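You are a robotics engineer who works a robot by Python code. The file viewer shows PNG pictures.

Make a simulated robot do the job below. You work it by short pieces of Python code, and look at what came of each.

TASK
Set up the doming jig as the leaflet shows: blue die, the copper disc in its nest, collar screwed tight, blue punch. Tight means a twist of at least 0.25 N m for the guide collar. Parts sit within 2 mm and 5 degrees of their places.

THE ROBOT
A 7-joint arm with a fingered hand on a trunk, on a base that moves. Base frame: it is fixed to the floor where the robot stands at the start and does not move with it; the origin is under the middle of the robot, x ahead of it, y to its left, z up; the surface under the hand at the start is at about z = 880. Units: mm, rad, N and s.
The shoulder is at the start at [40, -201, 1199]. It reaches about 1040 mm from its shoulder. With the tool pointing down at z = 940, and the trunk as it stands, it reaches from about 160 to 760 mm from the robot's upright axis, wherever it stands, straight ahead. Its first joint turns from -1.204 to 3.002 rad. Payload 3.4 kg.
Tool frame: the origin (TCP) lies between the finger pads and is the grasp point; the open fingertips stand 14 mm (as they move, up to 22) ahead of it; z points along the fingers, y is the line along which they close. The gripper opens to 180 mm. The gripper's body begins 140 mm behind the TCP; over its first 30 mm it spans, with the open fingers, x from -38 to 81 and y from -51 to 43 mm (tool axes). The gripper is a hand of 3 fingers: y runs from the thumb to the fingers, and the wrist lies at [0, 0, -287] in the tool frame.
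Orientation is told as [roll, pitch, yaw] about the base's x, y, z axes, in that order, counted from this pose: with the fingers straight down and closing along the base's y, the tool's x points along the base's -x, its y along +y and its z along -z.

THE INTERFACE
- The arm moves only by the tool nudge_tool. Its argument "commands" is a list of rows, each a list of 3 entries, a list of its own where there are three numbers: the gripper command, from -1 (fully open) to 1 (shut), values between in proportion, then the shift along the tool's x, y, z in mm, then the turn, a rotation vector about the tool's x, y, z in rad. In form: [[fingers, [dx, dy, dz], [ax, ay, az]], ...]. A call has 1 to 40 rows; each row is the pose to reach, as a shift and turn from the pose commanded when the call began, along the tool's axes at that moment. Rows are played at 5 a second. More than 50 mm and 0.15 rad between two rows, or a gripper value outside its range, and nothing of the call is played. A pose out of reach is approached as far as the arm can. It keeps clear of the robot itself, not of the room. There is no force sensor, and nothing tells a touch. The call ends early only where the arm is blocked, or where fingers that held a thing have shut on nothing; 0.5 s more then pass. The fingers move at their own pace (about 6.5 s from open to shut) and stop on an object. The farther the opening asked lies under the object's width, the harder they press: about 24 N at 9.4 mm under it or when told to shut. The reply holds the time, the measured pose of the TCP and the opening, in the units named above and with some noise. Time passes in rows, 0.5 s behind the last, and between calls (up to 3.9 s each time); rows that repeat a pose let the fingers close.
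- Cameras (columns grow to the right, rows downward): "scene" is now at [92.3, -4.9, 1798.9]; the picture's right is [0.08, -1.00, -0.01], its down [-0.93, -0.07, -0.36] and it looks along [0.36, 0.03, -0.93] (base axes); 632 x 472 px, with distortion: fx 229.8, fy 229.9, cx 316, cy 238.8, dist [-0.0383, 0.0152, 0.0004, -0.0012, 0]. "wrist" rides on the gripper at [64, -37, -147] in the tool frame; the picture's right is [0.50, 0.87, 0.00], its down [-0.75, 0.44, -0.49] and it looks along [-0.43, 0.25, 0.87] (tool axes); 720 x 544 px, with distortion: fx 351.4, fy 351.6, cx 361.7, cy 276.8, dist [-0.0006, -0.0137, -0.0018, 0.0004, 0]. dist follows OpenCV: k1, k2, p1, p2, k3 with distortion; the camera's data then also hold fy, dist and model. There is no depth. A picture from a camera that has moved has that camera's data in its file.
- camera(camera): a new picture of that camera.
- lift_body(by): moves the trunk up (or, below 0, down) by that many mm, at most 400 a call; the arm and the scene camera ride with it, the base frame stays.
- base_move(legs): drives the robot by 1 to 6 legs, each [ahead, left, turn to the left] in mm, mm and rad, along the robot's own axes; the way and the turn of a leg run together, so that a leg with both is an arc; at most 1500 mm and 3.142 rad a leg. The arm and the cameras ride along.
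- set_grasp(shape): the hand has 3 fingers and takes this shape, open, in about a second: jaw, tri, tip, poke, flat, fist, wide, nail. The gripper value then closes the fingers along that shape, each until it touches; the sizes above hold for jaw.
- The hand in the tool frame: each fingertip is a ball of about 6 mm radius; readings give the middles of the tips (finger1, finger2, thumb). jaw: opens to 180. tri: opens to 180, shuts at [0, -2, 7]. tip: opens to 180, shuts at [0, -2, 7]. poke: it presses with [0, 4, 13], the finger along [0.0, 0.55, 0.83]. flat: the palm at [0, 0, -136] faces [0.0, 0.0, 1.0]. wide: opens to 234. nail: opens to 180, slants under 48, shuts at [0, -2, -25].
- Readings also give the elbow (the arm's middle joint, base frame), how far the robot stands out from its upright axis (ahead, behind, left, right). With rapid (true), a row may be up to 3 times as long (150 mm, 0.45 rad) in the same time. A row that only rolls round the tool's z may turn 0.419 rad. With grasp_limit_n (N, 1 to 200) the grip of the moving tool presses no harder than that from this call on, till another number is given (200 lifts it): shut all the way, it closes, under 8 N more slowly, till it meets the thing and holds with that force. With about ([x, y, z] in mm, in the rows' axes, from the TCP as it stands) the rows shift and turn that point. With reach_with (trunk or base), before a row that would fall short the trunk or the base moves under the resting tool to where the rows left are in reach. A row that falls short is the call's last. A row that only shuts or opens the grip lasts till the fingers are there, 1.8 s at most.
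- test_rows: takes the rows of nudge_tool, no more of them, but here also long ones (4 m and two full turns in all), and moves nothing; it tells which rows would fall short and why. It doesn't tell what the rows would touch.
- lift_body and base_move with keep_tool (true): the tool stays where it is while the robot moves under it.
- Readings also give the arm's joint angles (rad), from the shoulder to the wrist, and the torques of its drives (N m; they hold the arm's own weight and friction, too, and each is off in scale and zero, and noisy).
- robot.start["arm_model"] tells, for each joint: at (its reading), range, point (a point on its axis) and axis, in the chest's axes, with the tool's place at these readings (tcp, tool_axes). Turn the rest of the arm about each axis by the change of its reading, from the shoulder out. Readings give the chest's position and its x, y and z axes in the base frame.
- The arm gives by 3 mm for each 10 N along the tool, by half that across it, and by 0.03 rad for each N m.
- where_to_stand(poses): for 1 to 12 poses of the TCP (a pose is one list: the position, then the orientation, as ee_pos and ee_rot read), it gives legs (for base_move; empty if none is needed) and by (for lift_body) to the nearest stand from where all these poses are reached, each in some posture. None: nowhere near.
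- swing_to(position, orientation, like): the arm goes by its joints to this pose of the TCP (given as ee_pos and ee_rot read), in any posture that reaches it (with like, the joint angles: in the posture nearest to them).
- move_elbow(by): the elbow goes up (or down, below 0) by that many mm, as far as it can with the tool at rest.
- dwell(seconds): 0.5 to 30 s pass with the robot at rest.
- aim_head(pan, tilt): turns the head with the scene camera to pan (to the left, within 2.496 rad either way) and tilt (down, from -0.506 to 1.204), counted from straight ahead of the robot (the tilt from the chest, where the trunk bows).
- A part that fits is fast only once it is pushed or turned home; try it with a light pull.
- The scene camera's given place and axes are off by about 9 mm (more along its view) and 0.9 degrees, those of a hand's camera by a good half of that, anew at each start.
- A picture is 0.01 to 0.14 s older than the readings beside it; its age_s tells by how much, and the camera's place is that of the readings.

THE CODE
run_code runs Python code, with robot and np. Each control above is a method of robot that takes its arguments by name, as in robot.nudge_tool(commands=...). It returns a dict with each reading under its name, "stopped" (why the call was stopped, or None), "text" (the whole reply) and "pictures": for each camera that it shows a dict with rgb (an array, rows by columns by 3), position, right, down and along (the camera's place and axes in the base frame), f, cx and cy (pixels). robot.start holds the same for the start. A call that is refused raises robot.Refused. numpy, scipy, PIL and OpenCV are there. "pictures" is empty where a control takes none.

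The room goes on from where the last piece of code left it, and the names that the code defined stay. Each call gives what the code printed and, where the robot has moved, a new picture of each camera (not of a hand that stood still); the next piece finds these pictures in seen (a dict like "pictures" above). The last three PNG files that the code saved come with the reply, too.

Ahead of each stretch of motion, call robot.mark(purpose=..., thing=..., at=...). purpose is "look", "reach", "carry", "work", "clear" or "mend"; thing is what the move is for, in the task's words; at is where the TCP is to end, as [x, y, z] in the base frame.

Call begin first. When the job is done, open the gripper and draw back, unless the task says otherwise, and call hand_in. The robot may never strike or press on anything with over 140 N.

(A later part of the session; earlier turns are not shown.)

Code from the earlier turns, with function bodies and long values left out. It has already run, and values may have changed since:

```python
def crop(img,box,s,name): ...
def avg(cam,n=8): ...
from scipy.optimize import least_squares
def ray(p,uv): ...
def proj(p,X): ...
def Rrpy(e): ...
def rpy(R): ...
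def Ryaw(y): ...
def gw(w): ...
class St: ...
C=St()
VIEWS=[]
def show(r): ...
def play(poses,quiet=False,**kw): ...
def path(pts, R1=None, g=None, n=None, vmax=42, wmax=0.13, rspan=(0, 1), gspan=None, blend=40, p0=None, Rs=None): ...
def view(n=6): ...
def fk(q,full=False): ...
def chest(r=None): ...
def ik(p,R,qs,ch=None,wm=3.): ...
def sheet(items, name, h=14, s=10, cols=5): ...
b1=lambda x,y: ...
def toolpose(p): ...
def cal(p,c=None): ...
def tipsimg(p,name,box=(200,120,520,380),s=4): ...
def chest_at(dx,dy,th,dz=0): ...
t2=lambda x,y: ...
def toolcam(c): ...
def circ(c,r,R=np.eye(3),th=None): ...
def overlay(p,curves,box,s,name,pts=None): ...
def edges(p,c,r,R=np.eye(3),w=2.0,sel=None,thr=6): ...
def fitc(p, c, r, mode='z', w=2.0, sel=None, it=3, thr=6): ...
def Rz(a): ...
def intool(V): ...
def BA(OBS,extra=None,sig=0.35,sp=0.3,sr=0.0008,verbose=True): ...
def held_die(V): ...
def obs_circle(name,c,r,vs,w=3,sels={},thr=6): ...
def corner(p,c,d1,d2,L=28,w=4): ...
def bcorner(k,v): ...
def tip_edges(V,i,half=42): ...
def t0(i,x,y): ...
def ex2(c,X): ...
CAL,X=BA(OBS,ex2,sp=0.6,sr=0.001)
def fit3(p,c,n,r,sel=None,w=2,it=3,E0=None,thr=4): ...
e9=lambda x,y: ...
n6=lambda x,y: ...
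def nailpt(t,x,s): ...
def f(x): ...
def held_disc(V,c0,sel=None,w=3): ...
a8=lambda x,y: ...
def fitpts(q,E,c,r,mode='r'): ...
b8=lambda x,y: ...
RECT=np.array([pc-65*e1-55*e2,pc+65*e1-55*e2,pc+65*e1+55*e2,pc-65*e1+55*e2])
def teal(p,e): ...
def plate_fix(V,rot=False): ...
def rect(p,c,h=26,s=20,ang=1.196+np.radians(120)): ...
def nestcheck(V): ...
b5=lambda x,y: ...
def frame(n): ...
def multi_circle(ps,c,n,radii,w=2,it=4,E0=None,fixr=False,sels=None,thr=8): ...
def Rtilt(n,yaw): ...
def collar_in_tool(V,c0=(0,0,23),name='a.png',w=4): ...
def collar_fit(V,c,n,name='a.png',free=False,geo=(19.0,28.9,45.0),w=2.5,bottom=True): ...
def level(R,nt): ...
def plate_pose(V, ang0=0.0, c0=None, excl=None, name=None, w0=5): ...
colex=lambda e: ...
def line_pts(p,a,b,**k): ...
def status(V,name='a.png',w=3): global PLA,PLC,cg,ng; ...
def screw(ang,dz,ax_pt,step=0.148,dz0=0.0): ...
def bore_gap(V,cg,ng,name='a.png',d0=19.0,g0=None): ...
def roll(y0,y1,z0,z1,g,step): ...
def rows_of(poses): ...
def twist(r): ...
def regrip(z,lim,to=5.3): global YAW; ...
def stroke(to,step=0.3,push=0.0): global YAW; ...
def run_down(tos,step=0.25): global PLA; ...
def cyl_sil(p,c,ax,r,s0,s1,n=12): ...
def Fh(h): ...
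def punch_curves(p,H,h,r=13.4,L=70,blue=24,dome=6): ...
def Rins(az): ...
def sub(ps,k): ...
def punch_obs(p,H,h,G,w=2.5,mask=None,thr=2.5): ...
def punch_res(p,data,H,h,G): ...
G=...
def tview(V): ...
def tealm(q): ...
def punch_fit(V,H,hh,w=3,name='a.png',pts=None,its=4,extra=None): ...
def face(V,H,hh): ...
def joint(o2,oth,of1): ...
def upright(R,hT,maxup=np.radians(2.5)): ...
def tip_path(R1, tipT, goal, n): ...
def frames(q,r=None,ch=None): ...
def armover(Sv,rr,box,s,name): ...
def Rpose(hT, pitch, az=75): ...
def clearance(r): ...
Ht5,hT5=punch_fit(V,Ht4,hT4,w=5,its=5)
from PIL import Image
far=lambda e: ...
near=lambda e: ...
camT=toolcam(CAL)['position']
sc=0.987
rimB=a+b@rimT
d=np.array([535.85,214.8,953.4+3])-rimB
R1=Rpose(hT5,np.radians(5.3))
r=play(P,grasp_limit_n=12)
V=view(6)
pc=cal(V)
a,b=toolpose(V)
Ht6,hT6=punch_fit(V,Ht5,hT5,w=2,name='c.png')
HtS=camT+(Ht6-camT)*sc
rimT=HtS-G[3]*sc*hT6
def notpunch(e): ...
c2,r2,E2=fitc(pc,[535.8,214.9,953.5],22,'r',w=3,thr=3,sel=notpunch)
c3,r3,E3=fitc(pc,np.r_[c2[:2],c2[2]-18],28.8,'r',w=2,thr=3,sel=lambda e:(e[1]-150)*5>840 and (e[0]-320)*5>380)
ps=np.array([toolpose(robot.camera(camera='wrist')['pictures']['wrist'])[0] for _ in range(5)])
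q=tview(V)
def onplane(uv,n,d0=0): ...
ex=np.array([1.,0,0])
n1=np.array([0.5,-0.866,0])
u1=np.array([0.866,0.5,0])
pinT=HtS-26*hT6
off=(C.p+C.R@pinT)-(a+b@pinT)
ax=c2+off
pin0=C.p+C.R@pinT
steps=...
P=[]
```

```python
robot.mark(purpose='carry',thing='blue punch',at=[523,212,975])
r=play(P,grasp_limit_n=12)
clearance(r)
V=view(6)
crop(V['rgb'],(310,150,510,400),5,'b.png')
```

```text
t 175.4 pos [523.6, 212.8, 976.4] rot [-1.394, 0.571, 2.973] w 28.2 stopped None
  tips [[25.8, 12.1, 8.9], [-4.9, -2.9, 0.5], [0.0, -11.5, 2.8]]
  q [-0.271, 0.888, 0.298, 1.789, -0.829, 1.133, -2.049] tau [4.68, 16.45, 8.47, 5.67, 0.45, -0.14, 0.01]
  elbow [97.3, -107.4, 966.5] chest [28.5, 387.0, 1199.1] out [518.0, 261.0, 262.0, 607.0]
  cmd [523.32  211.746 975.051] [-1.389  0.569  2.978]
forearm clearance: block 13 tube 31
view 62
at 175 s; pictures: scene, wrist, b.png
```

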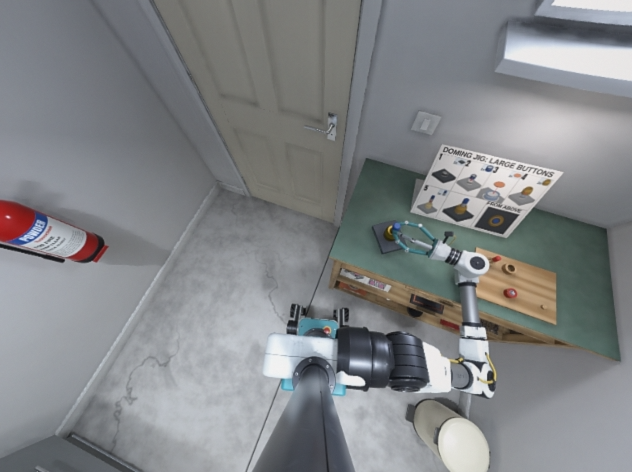

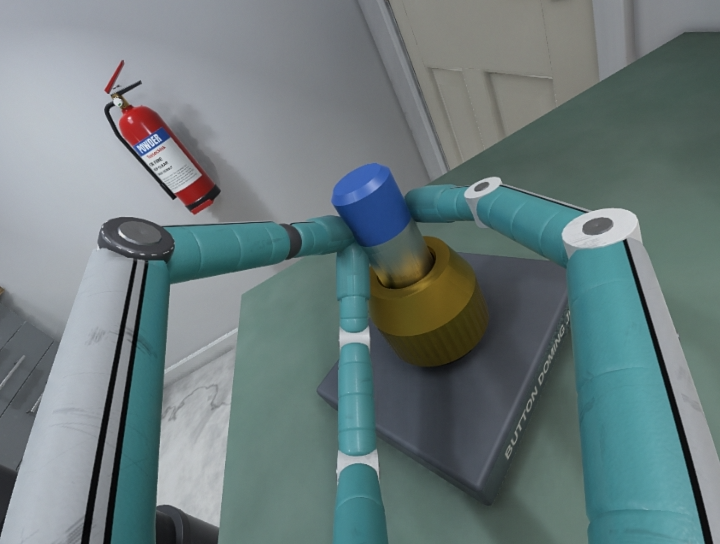

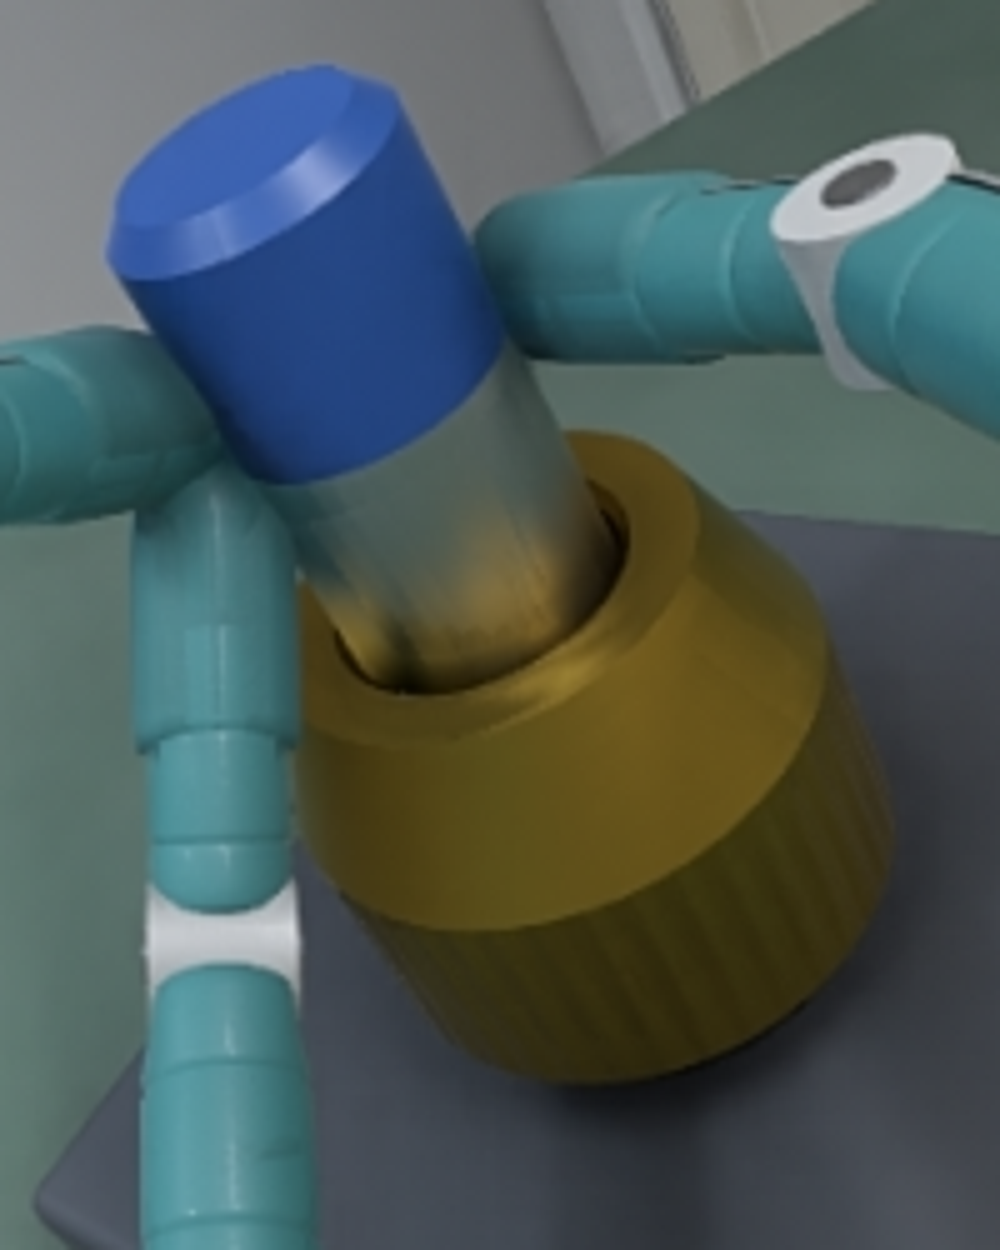

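```python
pc=cal(V);a,b=toolpose(V);print(a,rpy(b))
low=lambda e:(e[0]-310)*5*0.45+(e[1]-150)*5*0.89>690
Ht7,hT7=punch_fit(V,Ht6+[0.5,-0.8,0],hT6,w=3,name='c.png',extra=low)
HS=camT+(Ht7-camT)*sc
print('head',a+b@HS,'dir',b@hT7,'tip',a+b@(HS-69.1*hT7))
def notpunch(e):
    x,y=(e[0]-310)*5,(e[1]-150)*5
    return x>580 or (x>310 and y>705)
c2,r2,E2=fitc(pc,[535.8,214.9,954.5],22,'r',w=3,thr=3,sel=notpunch)
c3,r3,E3=fitc(pc,np.r_[c2[:2],c2[2]-18],28.8,'r',w=2,thr=3,sel=lambda e:(e[1]-150)*5>690 and (e[0]-310)*5>370)
overlay(pc,[circ(c2,22),circ(c3,28.8),circ(c2+[0,0,46.2],G[0]*sc)],(310,150,510,400),5,'a.png',pts=np.vstack([E2,E3]))
```

```text
[521.998 212.432 975.899] [-1.394  0.57   2.975]
punch head [ 24.178 -17.728   4.665] dir [ 0.53  -0.839 -0.121] tip [-10.632  37.403  12.638] med 0.1 101
head [ 534.261  216.314 1003.636] dir [-0.006  0.03   1.   ] tip [534.706 214.254 934.567]
circle [535.155 216.029 953.231] 22 n 54 med 0.063
circle [534.93  214.764 936.217] 28.8 n 37 med 0.054
at 175 s; pictures: c.png, a.png
```

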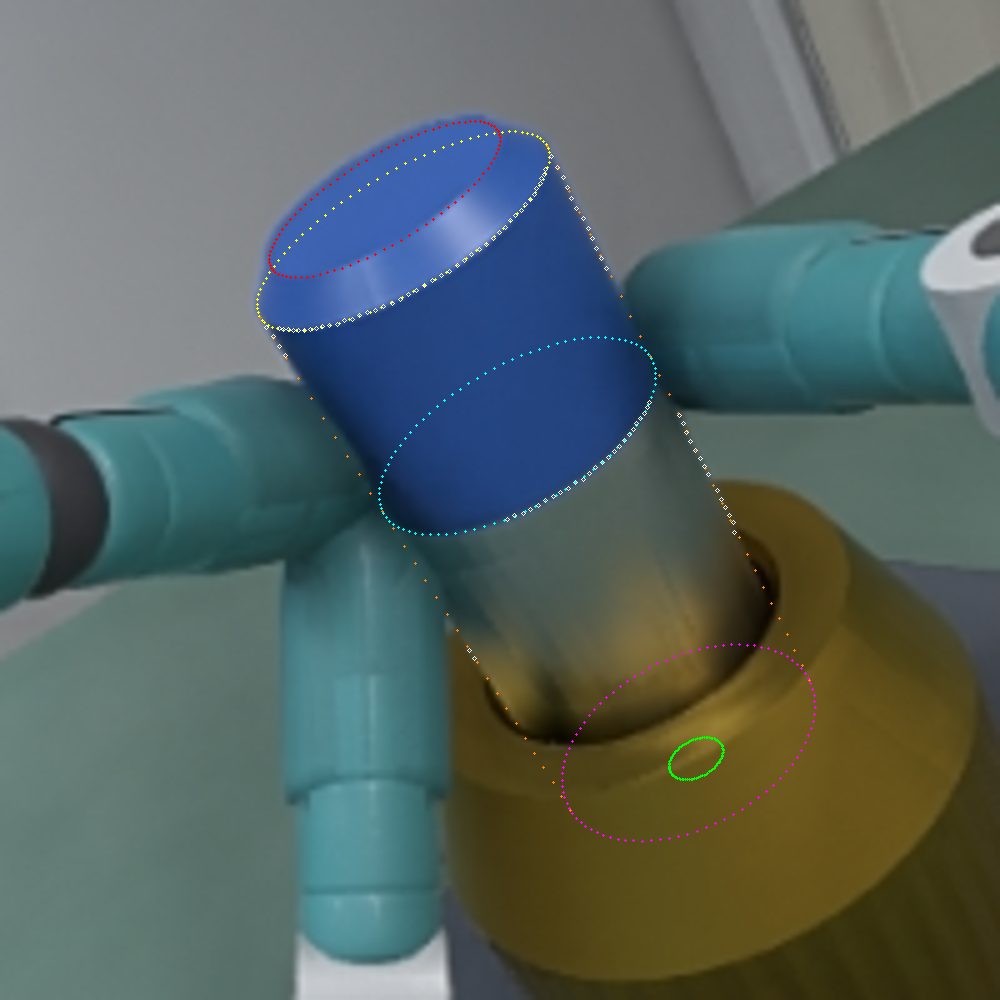

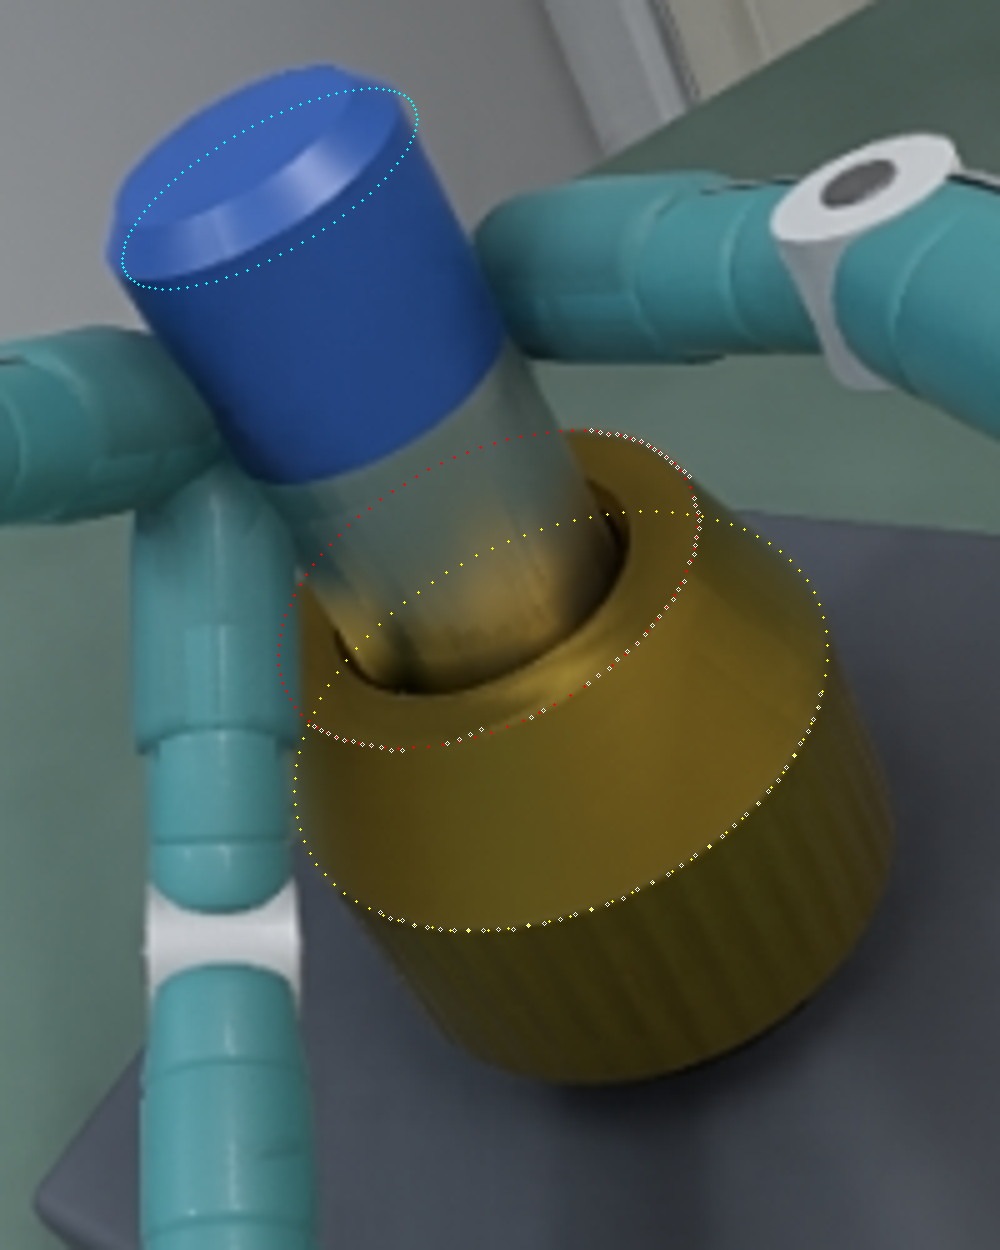

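```python
az=np.radians(75);fw=np.array([np.cos(az),np.sin(az),0]);lat=np.array([np.sin(az),-np.cos(az),0]);up=np.array([0,0,1.])
seq=[(0,0.25,0),(0.2,0.45,0),(0.7,0.8,0),(1.4,1.3,0),(2.2,2.5,0),(3,5,0),(3.7,8.5,0),(4.2,13,0),(4.5,19,0),(4.5,27,0.5),(4.5,39,1.5),(4.5,55,3),(4.5,74,6),(4.5,93,11),(4.5,109,19),(4.5,121,29),(4.5,128,38),(4.5,131,43)]
P=[(C.p+l*lat+z*up-bk*fw,C.R,gw(58)) for l,z,bk in seq]
t=robot.test_rows(commands=rows_of(P));print(t['text'])
robot.mark(purpose='clear',thing='blue punch',at=[float(v) for v in P[-1][0]])
r=play(P,grasp_limit_n=4)
V=view(6)
```

```text
every row is in reach
fingertips at the last pose, as now bent (base frame): [[546.0, 172.0, 1109.0], [510.0, 173.0, 1106.0], [511.0, 176.0, 1115.0]]
t 180.5 pos [517.1, 170.1, 1107.6] rot [-1.392, 0.571, 2.976] w 57.9 stopped None
  tips [[30.3, 17.9, 8.2], [-30.0, 17.2, 7.4], [0.2, -35.3, 7.1]]
  q [-0.311, 1.033, 0.565, 1.845, -0.724, 1.201, -1.824] tau [5.47, 17.69, 9.5, 4.19, 0.84, -0.13, 0.04]
  elbow [110.3, -137.8, 1021.0] chest [28.4, 386.6, 1199.6] out [509.0, 261.0, 261.0, 646.0]
  cmd [ 516.538  169.046 1106.051] [-1.389  0.569  2.978]
view 63
at 181 s; pictures: scene, wrist
```

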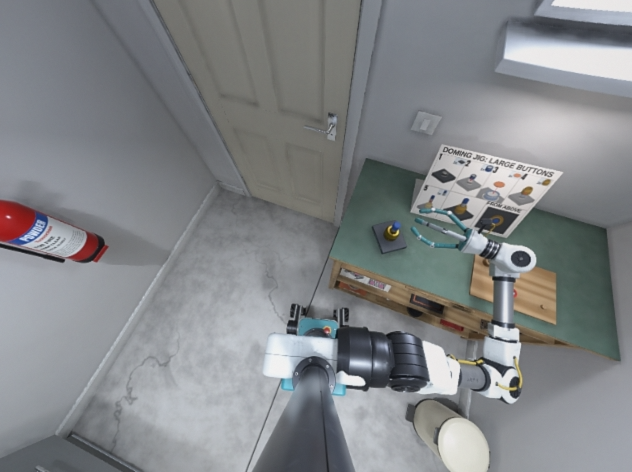

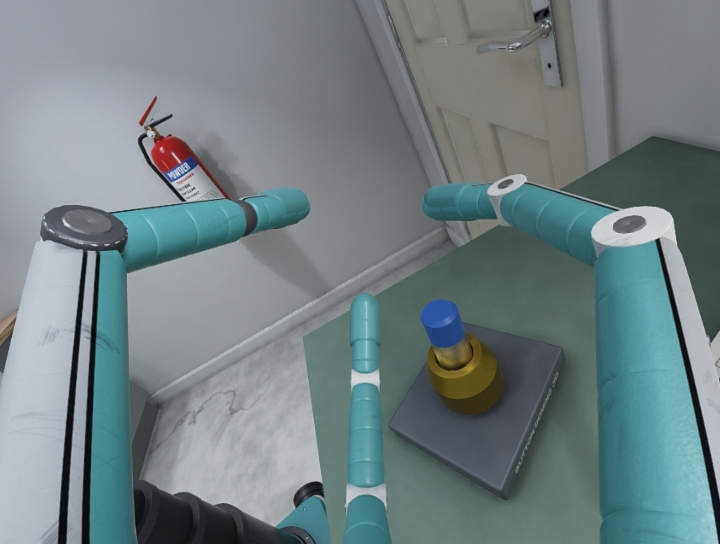

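```python
pc=cal(V);a,b=toolpose(V)
box=(400,285,520,425);s=8
cen=proj(pc,np.array([[535.8,215.2,954.5]]))[0];hd=proj(pc,np.array([[535.8,215.2,1004.5]]))[0];u=(hd-cen)/np.linalg.norm(hd-cen);nn=np.array([u[1],-u[0]])
sel=lambda e:(e-cen)@u<0 or abs((e-cen)@nn)>19
c2,r2,E2=fitc(pc,[535.8,215.2,954.5],22,'zr',w=3,thr=3,sel=sel)
c3,r3,E3=fitc(pc,np.r_[c2[:2],c2[2]-17.7],28.8,'zr',w=2,thr=3,sel=lambda e:(e-cen)@u<-15)
rp=G[0]*sc
c4,r4,E4=fitc(pc,c2+[0,0,46.5],rp,'xy',w=3,thr=3,sel=lambda e:(e-hd)@u<-6)
c5,r5,E5=fitc(pc,c4,rp,'zr',w=2,thr=3,sel=lambda e:(e-hd)@u<-3)
print('head above collar',c4[2]+3-c2[2],'side offset',c5[:2]-c2[:2])
overlay(pc,[circ(c2,22),circ(c3,28.8),circ(c4,rp),circ(c4-[0,0,21.8],rp)],box,s,'a.png')
S=avg('scene');crop(S['rgb'],(350,130,580,340),5,'b.png')
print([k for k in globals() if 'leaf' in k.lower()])
```

```text
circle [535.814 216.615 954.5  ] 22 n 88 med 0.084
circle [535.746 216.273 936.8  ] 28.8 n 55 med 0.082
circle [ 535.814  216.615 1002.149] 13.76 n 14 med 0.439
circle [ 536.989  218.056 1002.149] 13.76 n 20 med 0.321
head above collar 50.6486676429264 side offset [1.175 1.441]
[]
at 181 s; pictures: a.png, b.png
```

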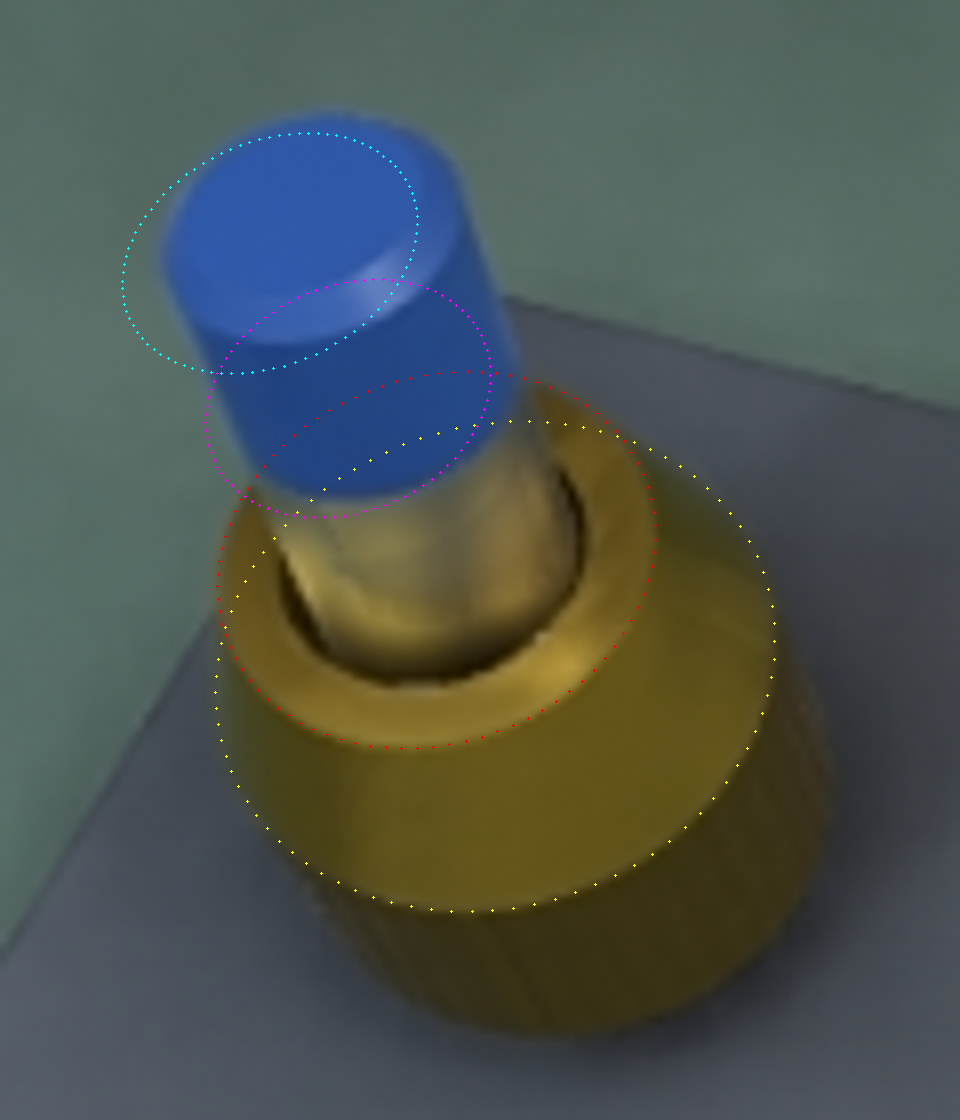

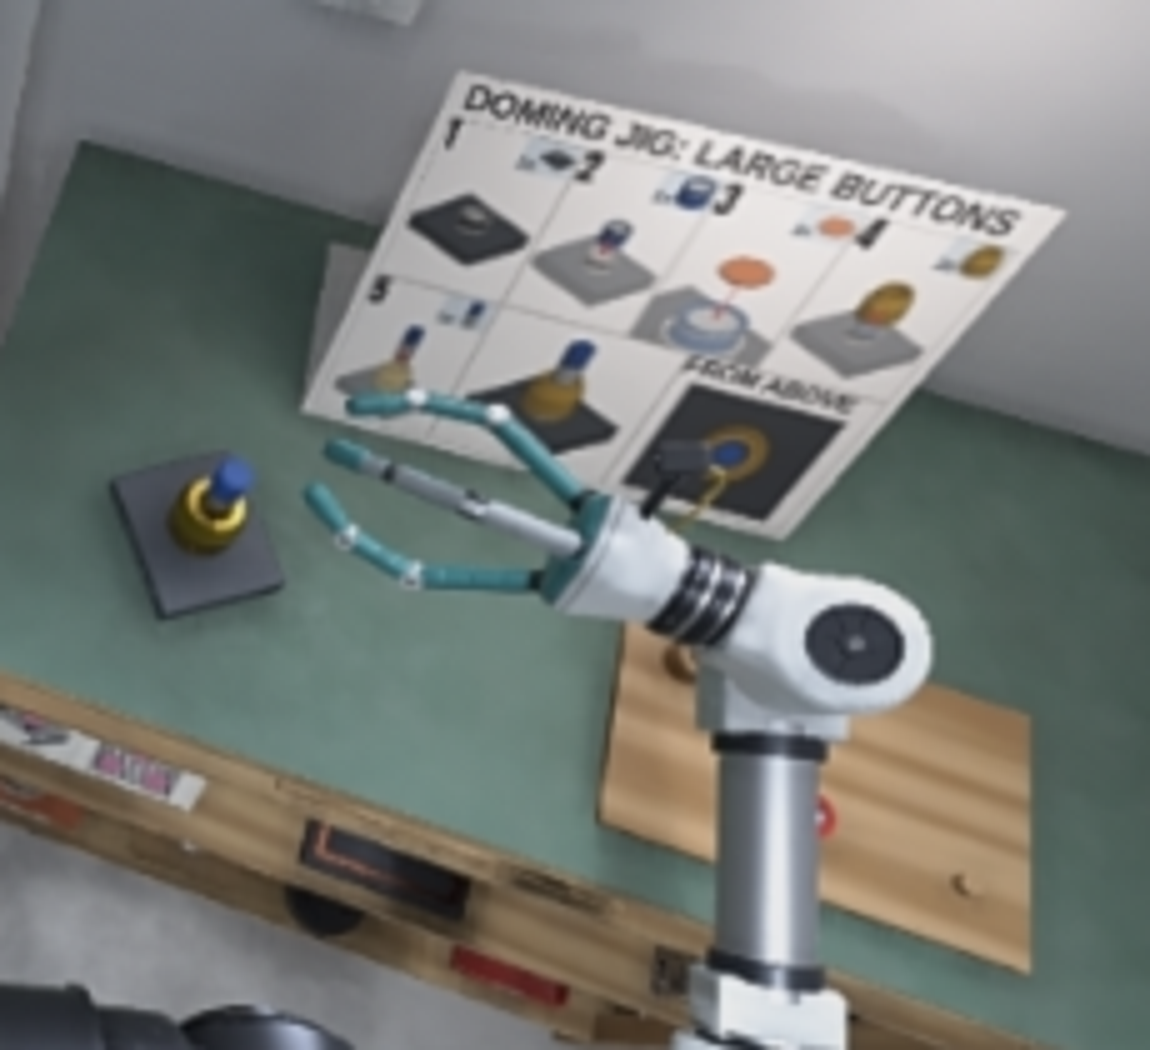

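```python
Gs=G*sc
def mk(e): return (e-cen)@u<-4
H=np.array([539.3,218,1005.]);hh=np.array([0.06,0.03,1]);hh/=np.linalg.norm(hh)
def fit_in_bore(pc,H,hh,c2,Gs,mask,cl=0.45):
    for it in range(5):
        data=[(k,E) for k,E in punch_obs(pc,H,hh,Gs,w=2.5 if it<2 else 1.3,mask=mask) if k!=3]
        def un(x):
            h=np.r_[x[:2],1];h/=np.linalg.norm(h);m=np.r_[x[:2],0]/np.linalg.norm(x[:2])
            return c2-[0,0,1.5]+cl*m+(x[2]+1.5)*h,h
        s_=least_squares(lambda x:punch_res(pc,data,*un(x),Gs),np.r_[hh[:2]/hh[2],H[2]-c2[2]],loss='soft_l1',f_scale=0.2,x_scale=[.02,.02,1]);H,hh=un(s_.x)
    print('proud',s_.x[2].round(2),'dir',hh,'lean deg',np.degrees(np.arccos(hh[2])).round(2),'med',np.median(abs(s_.fun)).round(2),[(k,len(E)) for k,E in data]);return H,hh,data
H,hh,data=fit_in_bore(pc,H,hh,c2,Gs,mk)
overlay(pc,punch_curves(pc,H,hh,r=Gs[0],L=Gs[3]+3,blue=Gs[2],dome=3)+[circ(c2,22)],box,s,'a.png',pts=np.vstack([e for _,e in data]))
crop(V['rgb'],box,s,'b.png')
```

```text
proud 49.2 dir [0.087 0.018 0.996] lean deg 5.1 med 0.19 [('s', 39), ('s', 52), (1, 41), (2, 44)]
at 181 s; pictures: a.png, b.png
```

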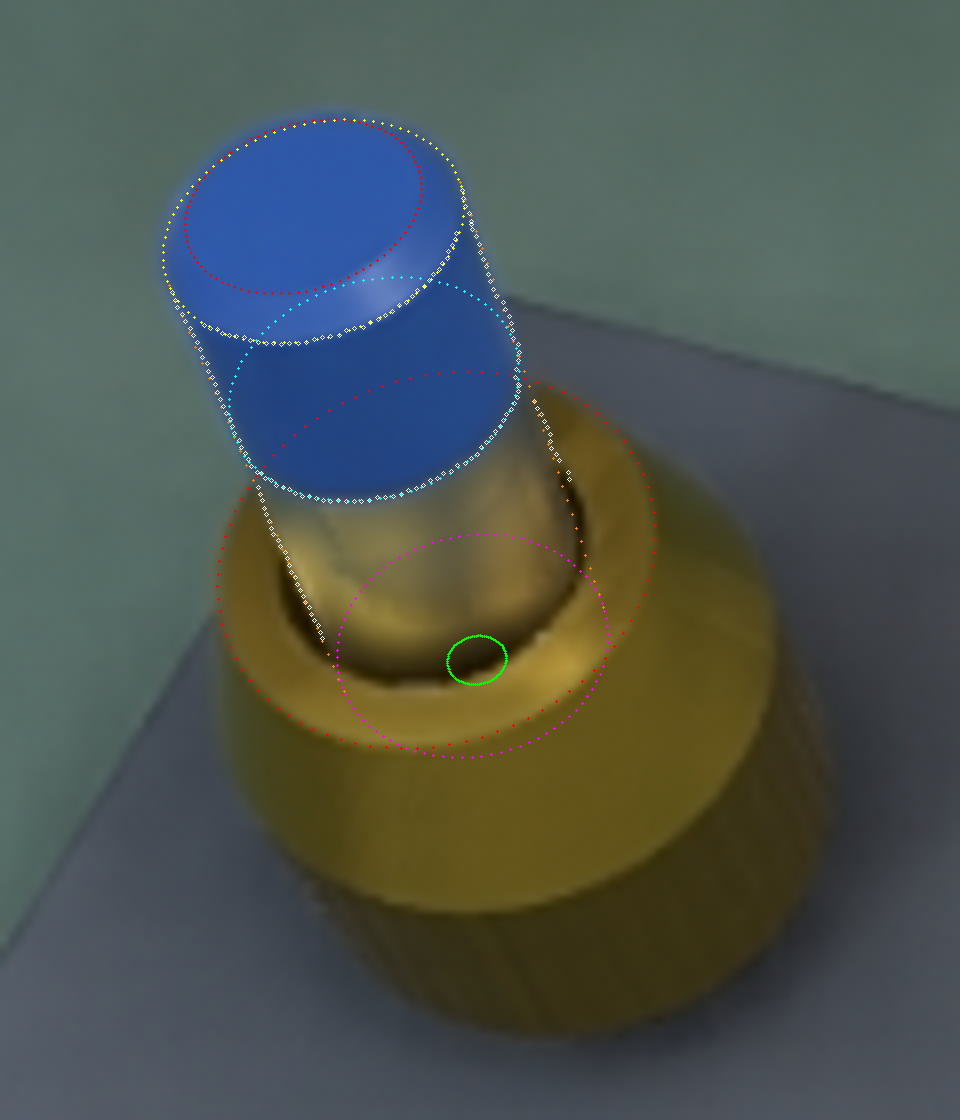

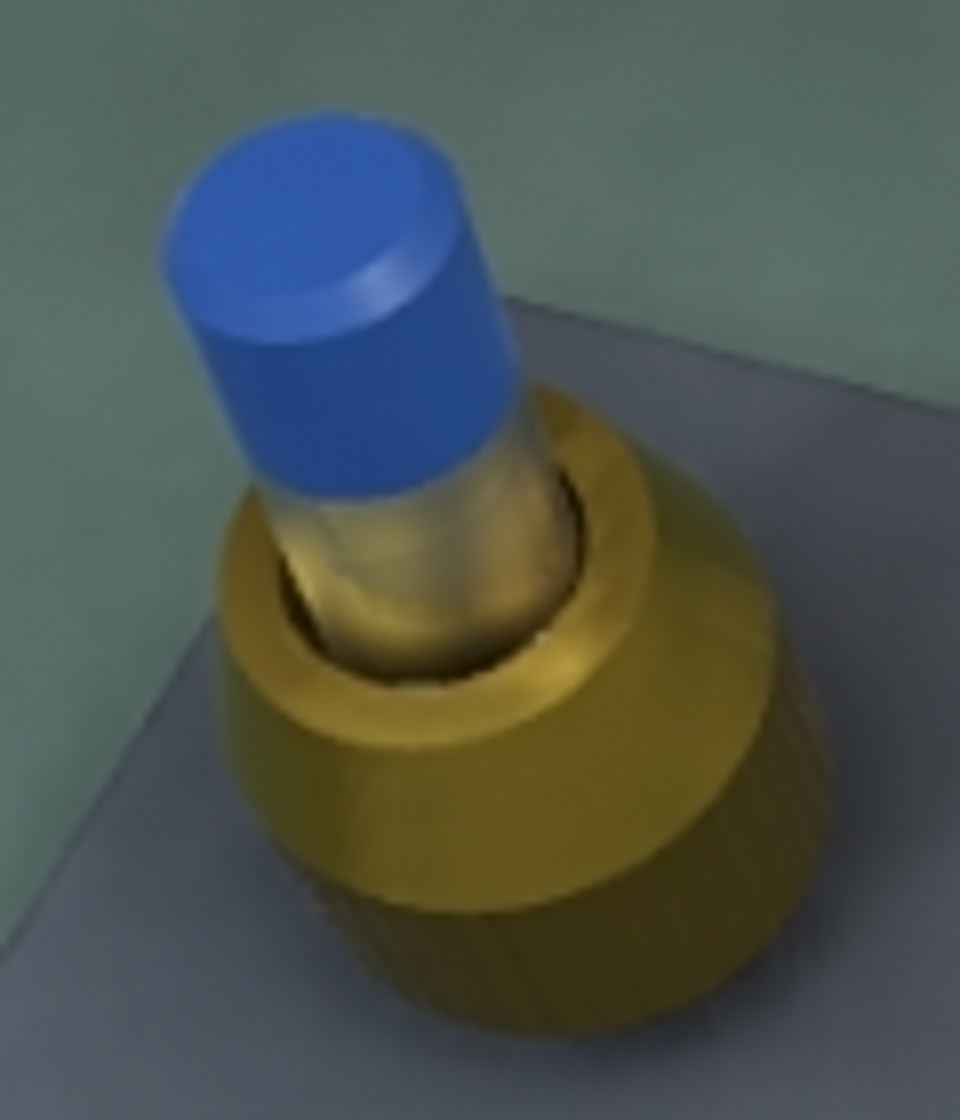

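```python
PCAL=pc
from PIL import ImageDraw
ids=list(range(44,64))
W=Image.new('RGB',(5*360,4*272))
for k,i in enumerate(ids):
    im=Image.fromarray(VIEWS[i]['rgb']).resize((360,272));ImageDraw.Draw(im).text((5,5),str(i),fill=(255,255,0));W.paste(im,((k%5)*360,(k//5)*272))
W.save('a.png')
ids=list(range(0,20))
W=Image.new('RGB',(5*360,4*272))
for k,i in enumerate(ids):
    im=Image.fromarray(VIEWS[i]['rgb']).resize((360,272));ImageDraw.Draw(im).text((5,5),str(i),fill=(255,255,0));W.paste(im,((k%5)*360,(k//5)*272))
W.save('b.png')
print(RECT, RECT.mean(0))
```

```text
[[508.516 135.859 899.5  ]
 [620.389 202.074 899.5  ]
 [564.361 296.736 899.5  ]
 [452.488 230.52  899.5  ]] [536.438 216.297 899.5  ]
at 181 s; pictures: a.png, b.png
```

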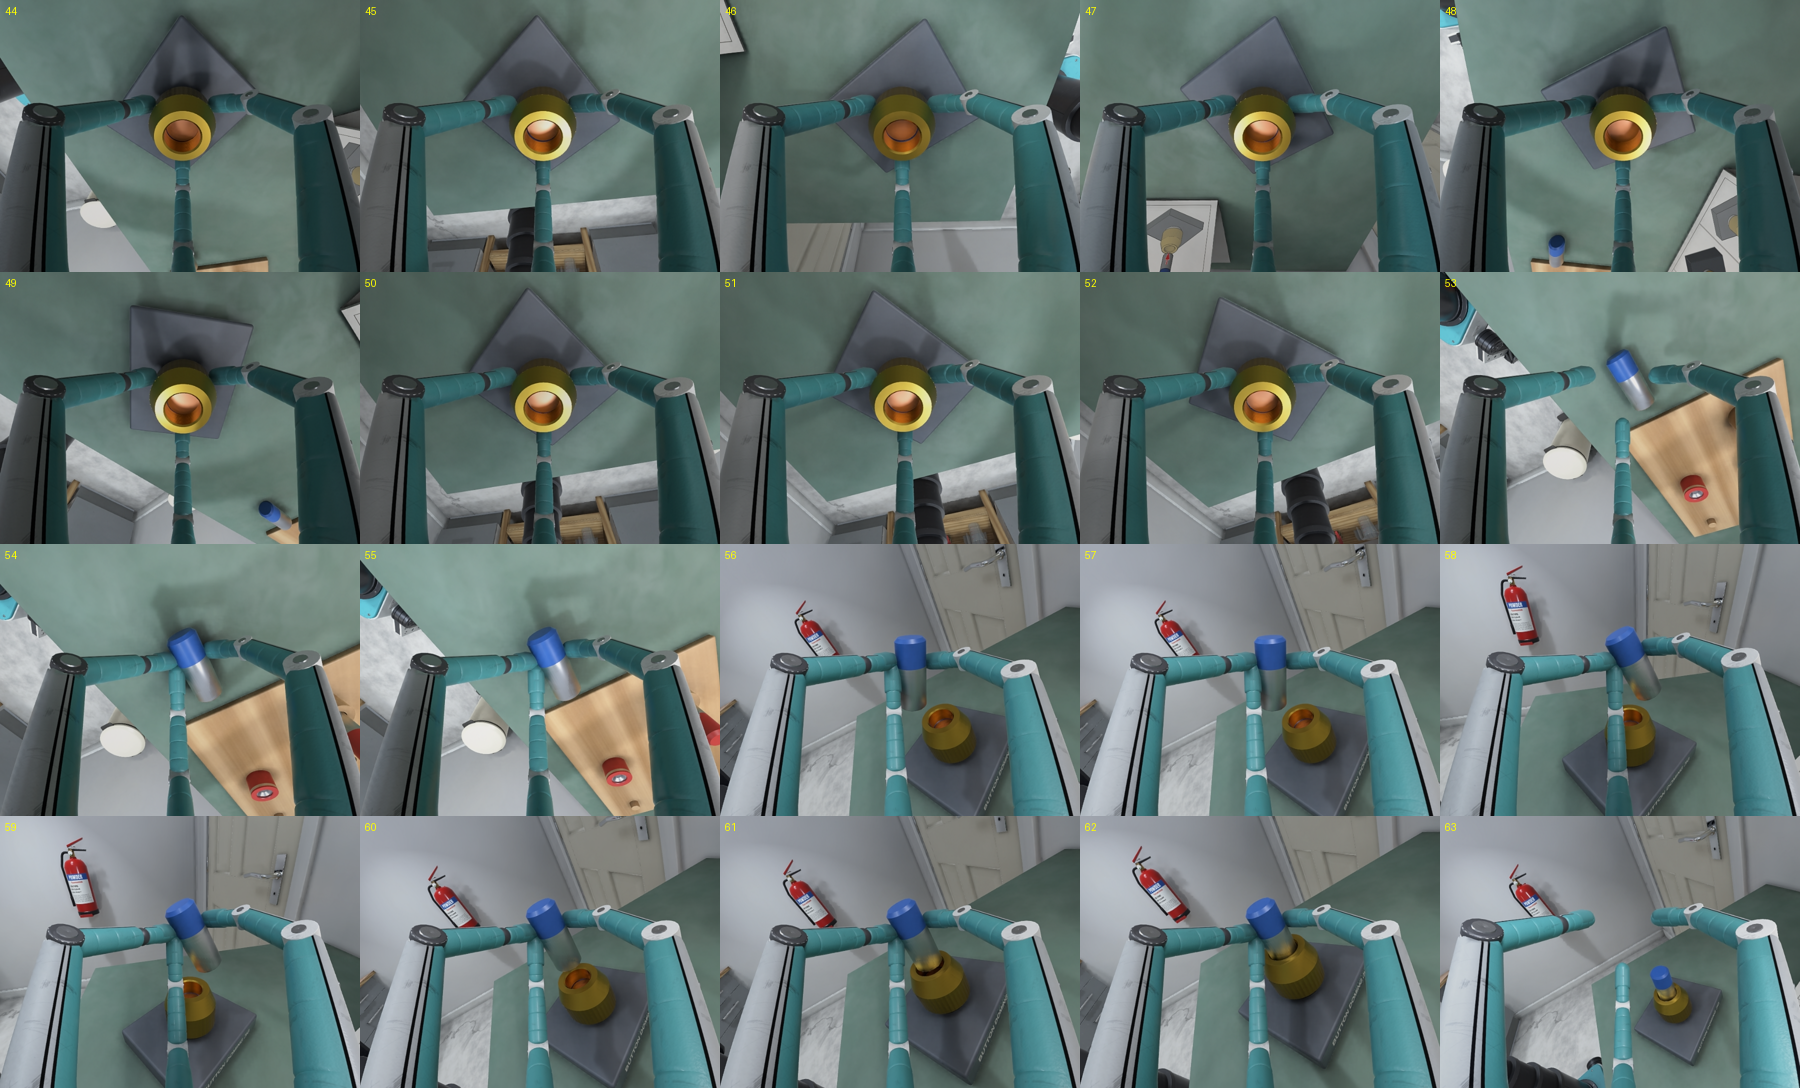

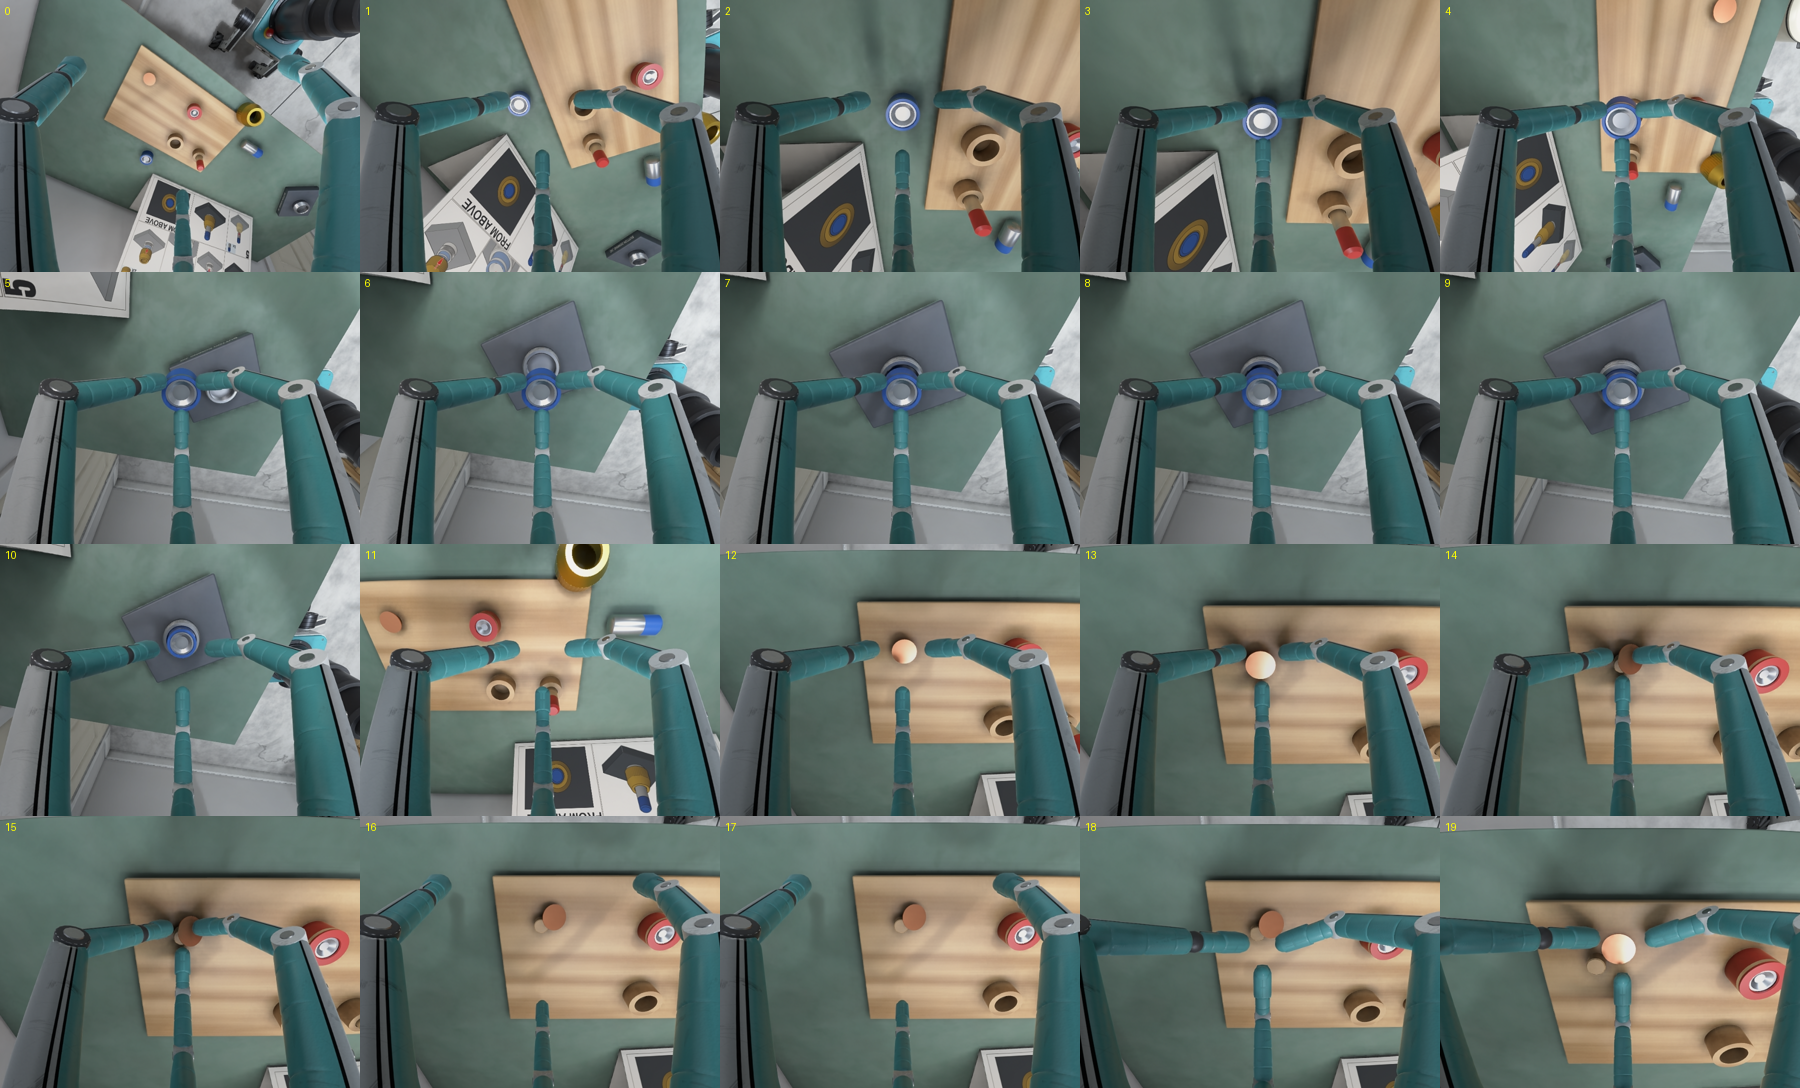

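```python
pc=RECT.mean(0)  # restore the plate centre
def cr(i,box,s): return Image.fromarray(VIEWS[i]['rgb']).crop(box).resize(((box[2]-box[0])*s,(box[3]-box[1])*s),Image.BICUBIC)
W=Image.new('RGB',(1800,1200))
W.paste(cr(11,(480,125,620,200),8),(0,0));W.paste(cr(4,(435,355,500,430),8),(1150,0))
W.paste(cr(53,(365,220,445,295),8),(0,600));W.paste(cr(0,(470,265,540,335),8),(650,600));W.paste(cr(2,(540,430,612,505),8),(1220,600))
W.save('a.png')
ids=list(range(20,44))
W=Image.new('RGB',(6*300,4*227))
for k,i in enumerate(ids):
    im=Image.fromarray(VIEWS[i]['rgb']).resize((300,227));ImageDraw.Draw(im).text((5,5),str(i),fill=(255,255,0));W.paste(im,((k%6)*300,(k//6)*227))
W.save('b.png')
# collar's lower edge
c6,r6,E6=fitc(PCAL,np.r_[c2[:2],914],29,'xy',w=4,thr=2,sel=lambda e:(e-cen)@u<-45)
c7,r7,E7=fitc(PCAL,c6,29,'z',w=2,thr=2,sel=lambda e:(e-cen)@u<-42)
overlay(PCAL,[circ(c7,r7)],box,s,'c.png',pts=E7)
d=plate_pose(V)
```

```text
circle [535.814 216.615 910.951] 29 n 42 med 0.12
circle [535.574 216.095 910.951] 28.57 n 45 med 0.097
plate [535.734 217.584 899.545] turn deg 0.01 med 0.181 102 edges [1, 2]
at 181 s; pictures: a.png, b.png, c.png
```

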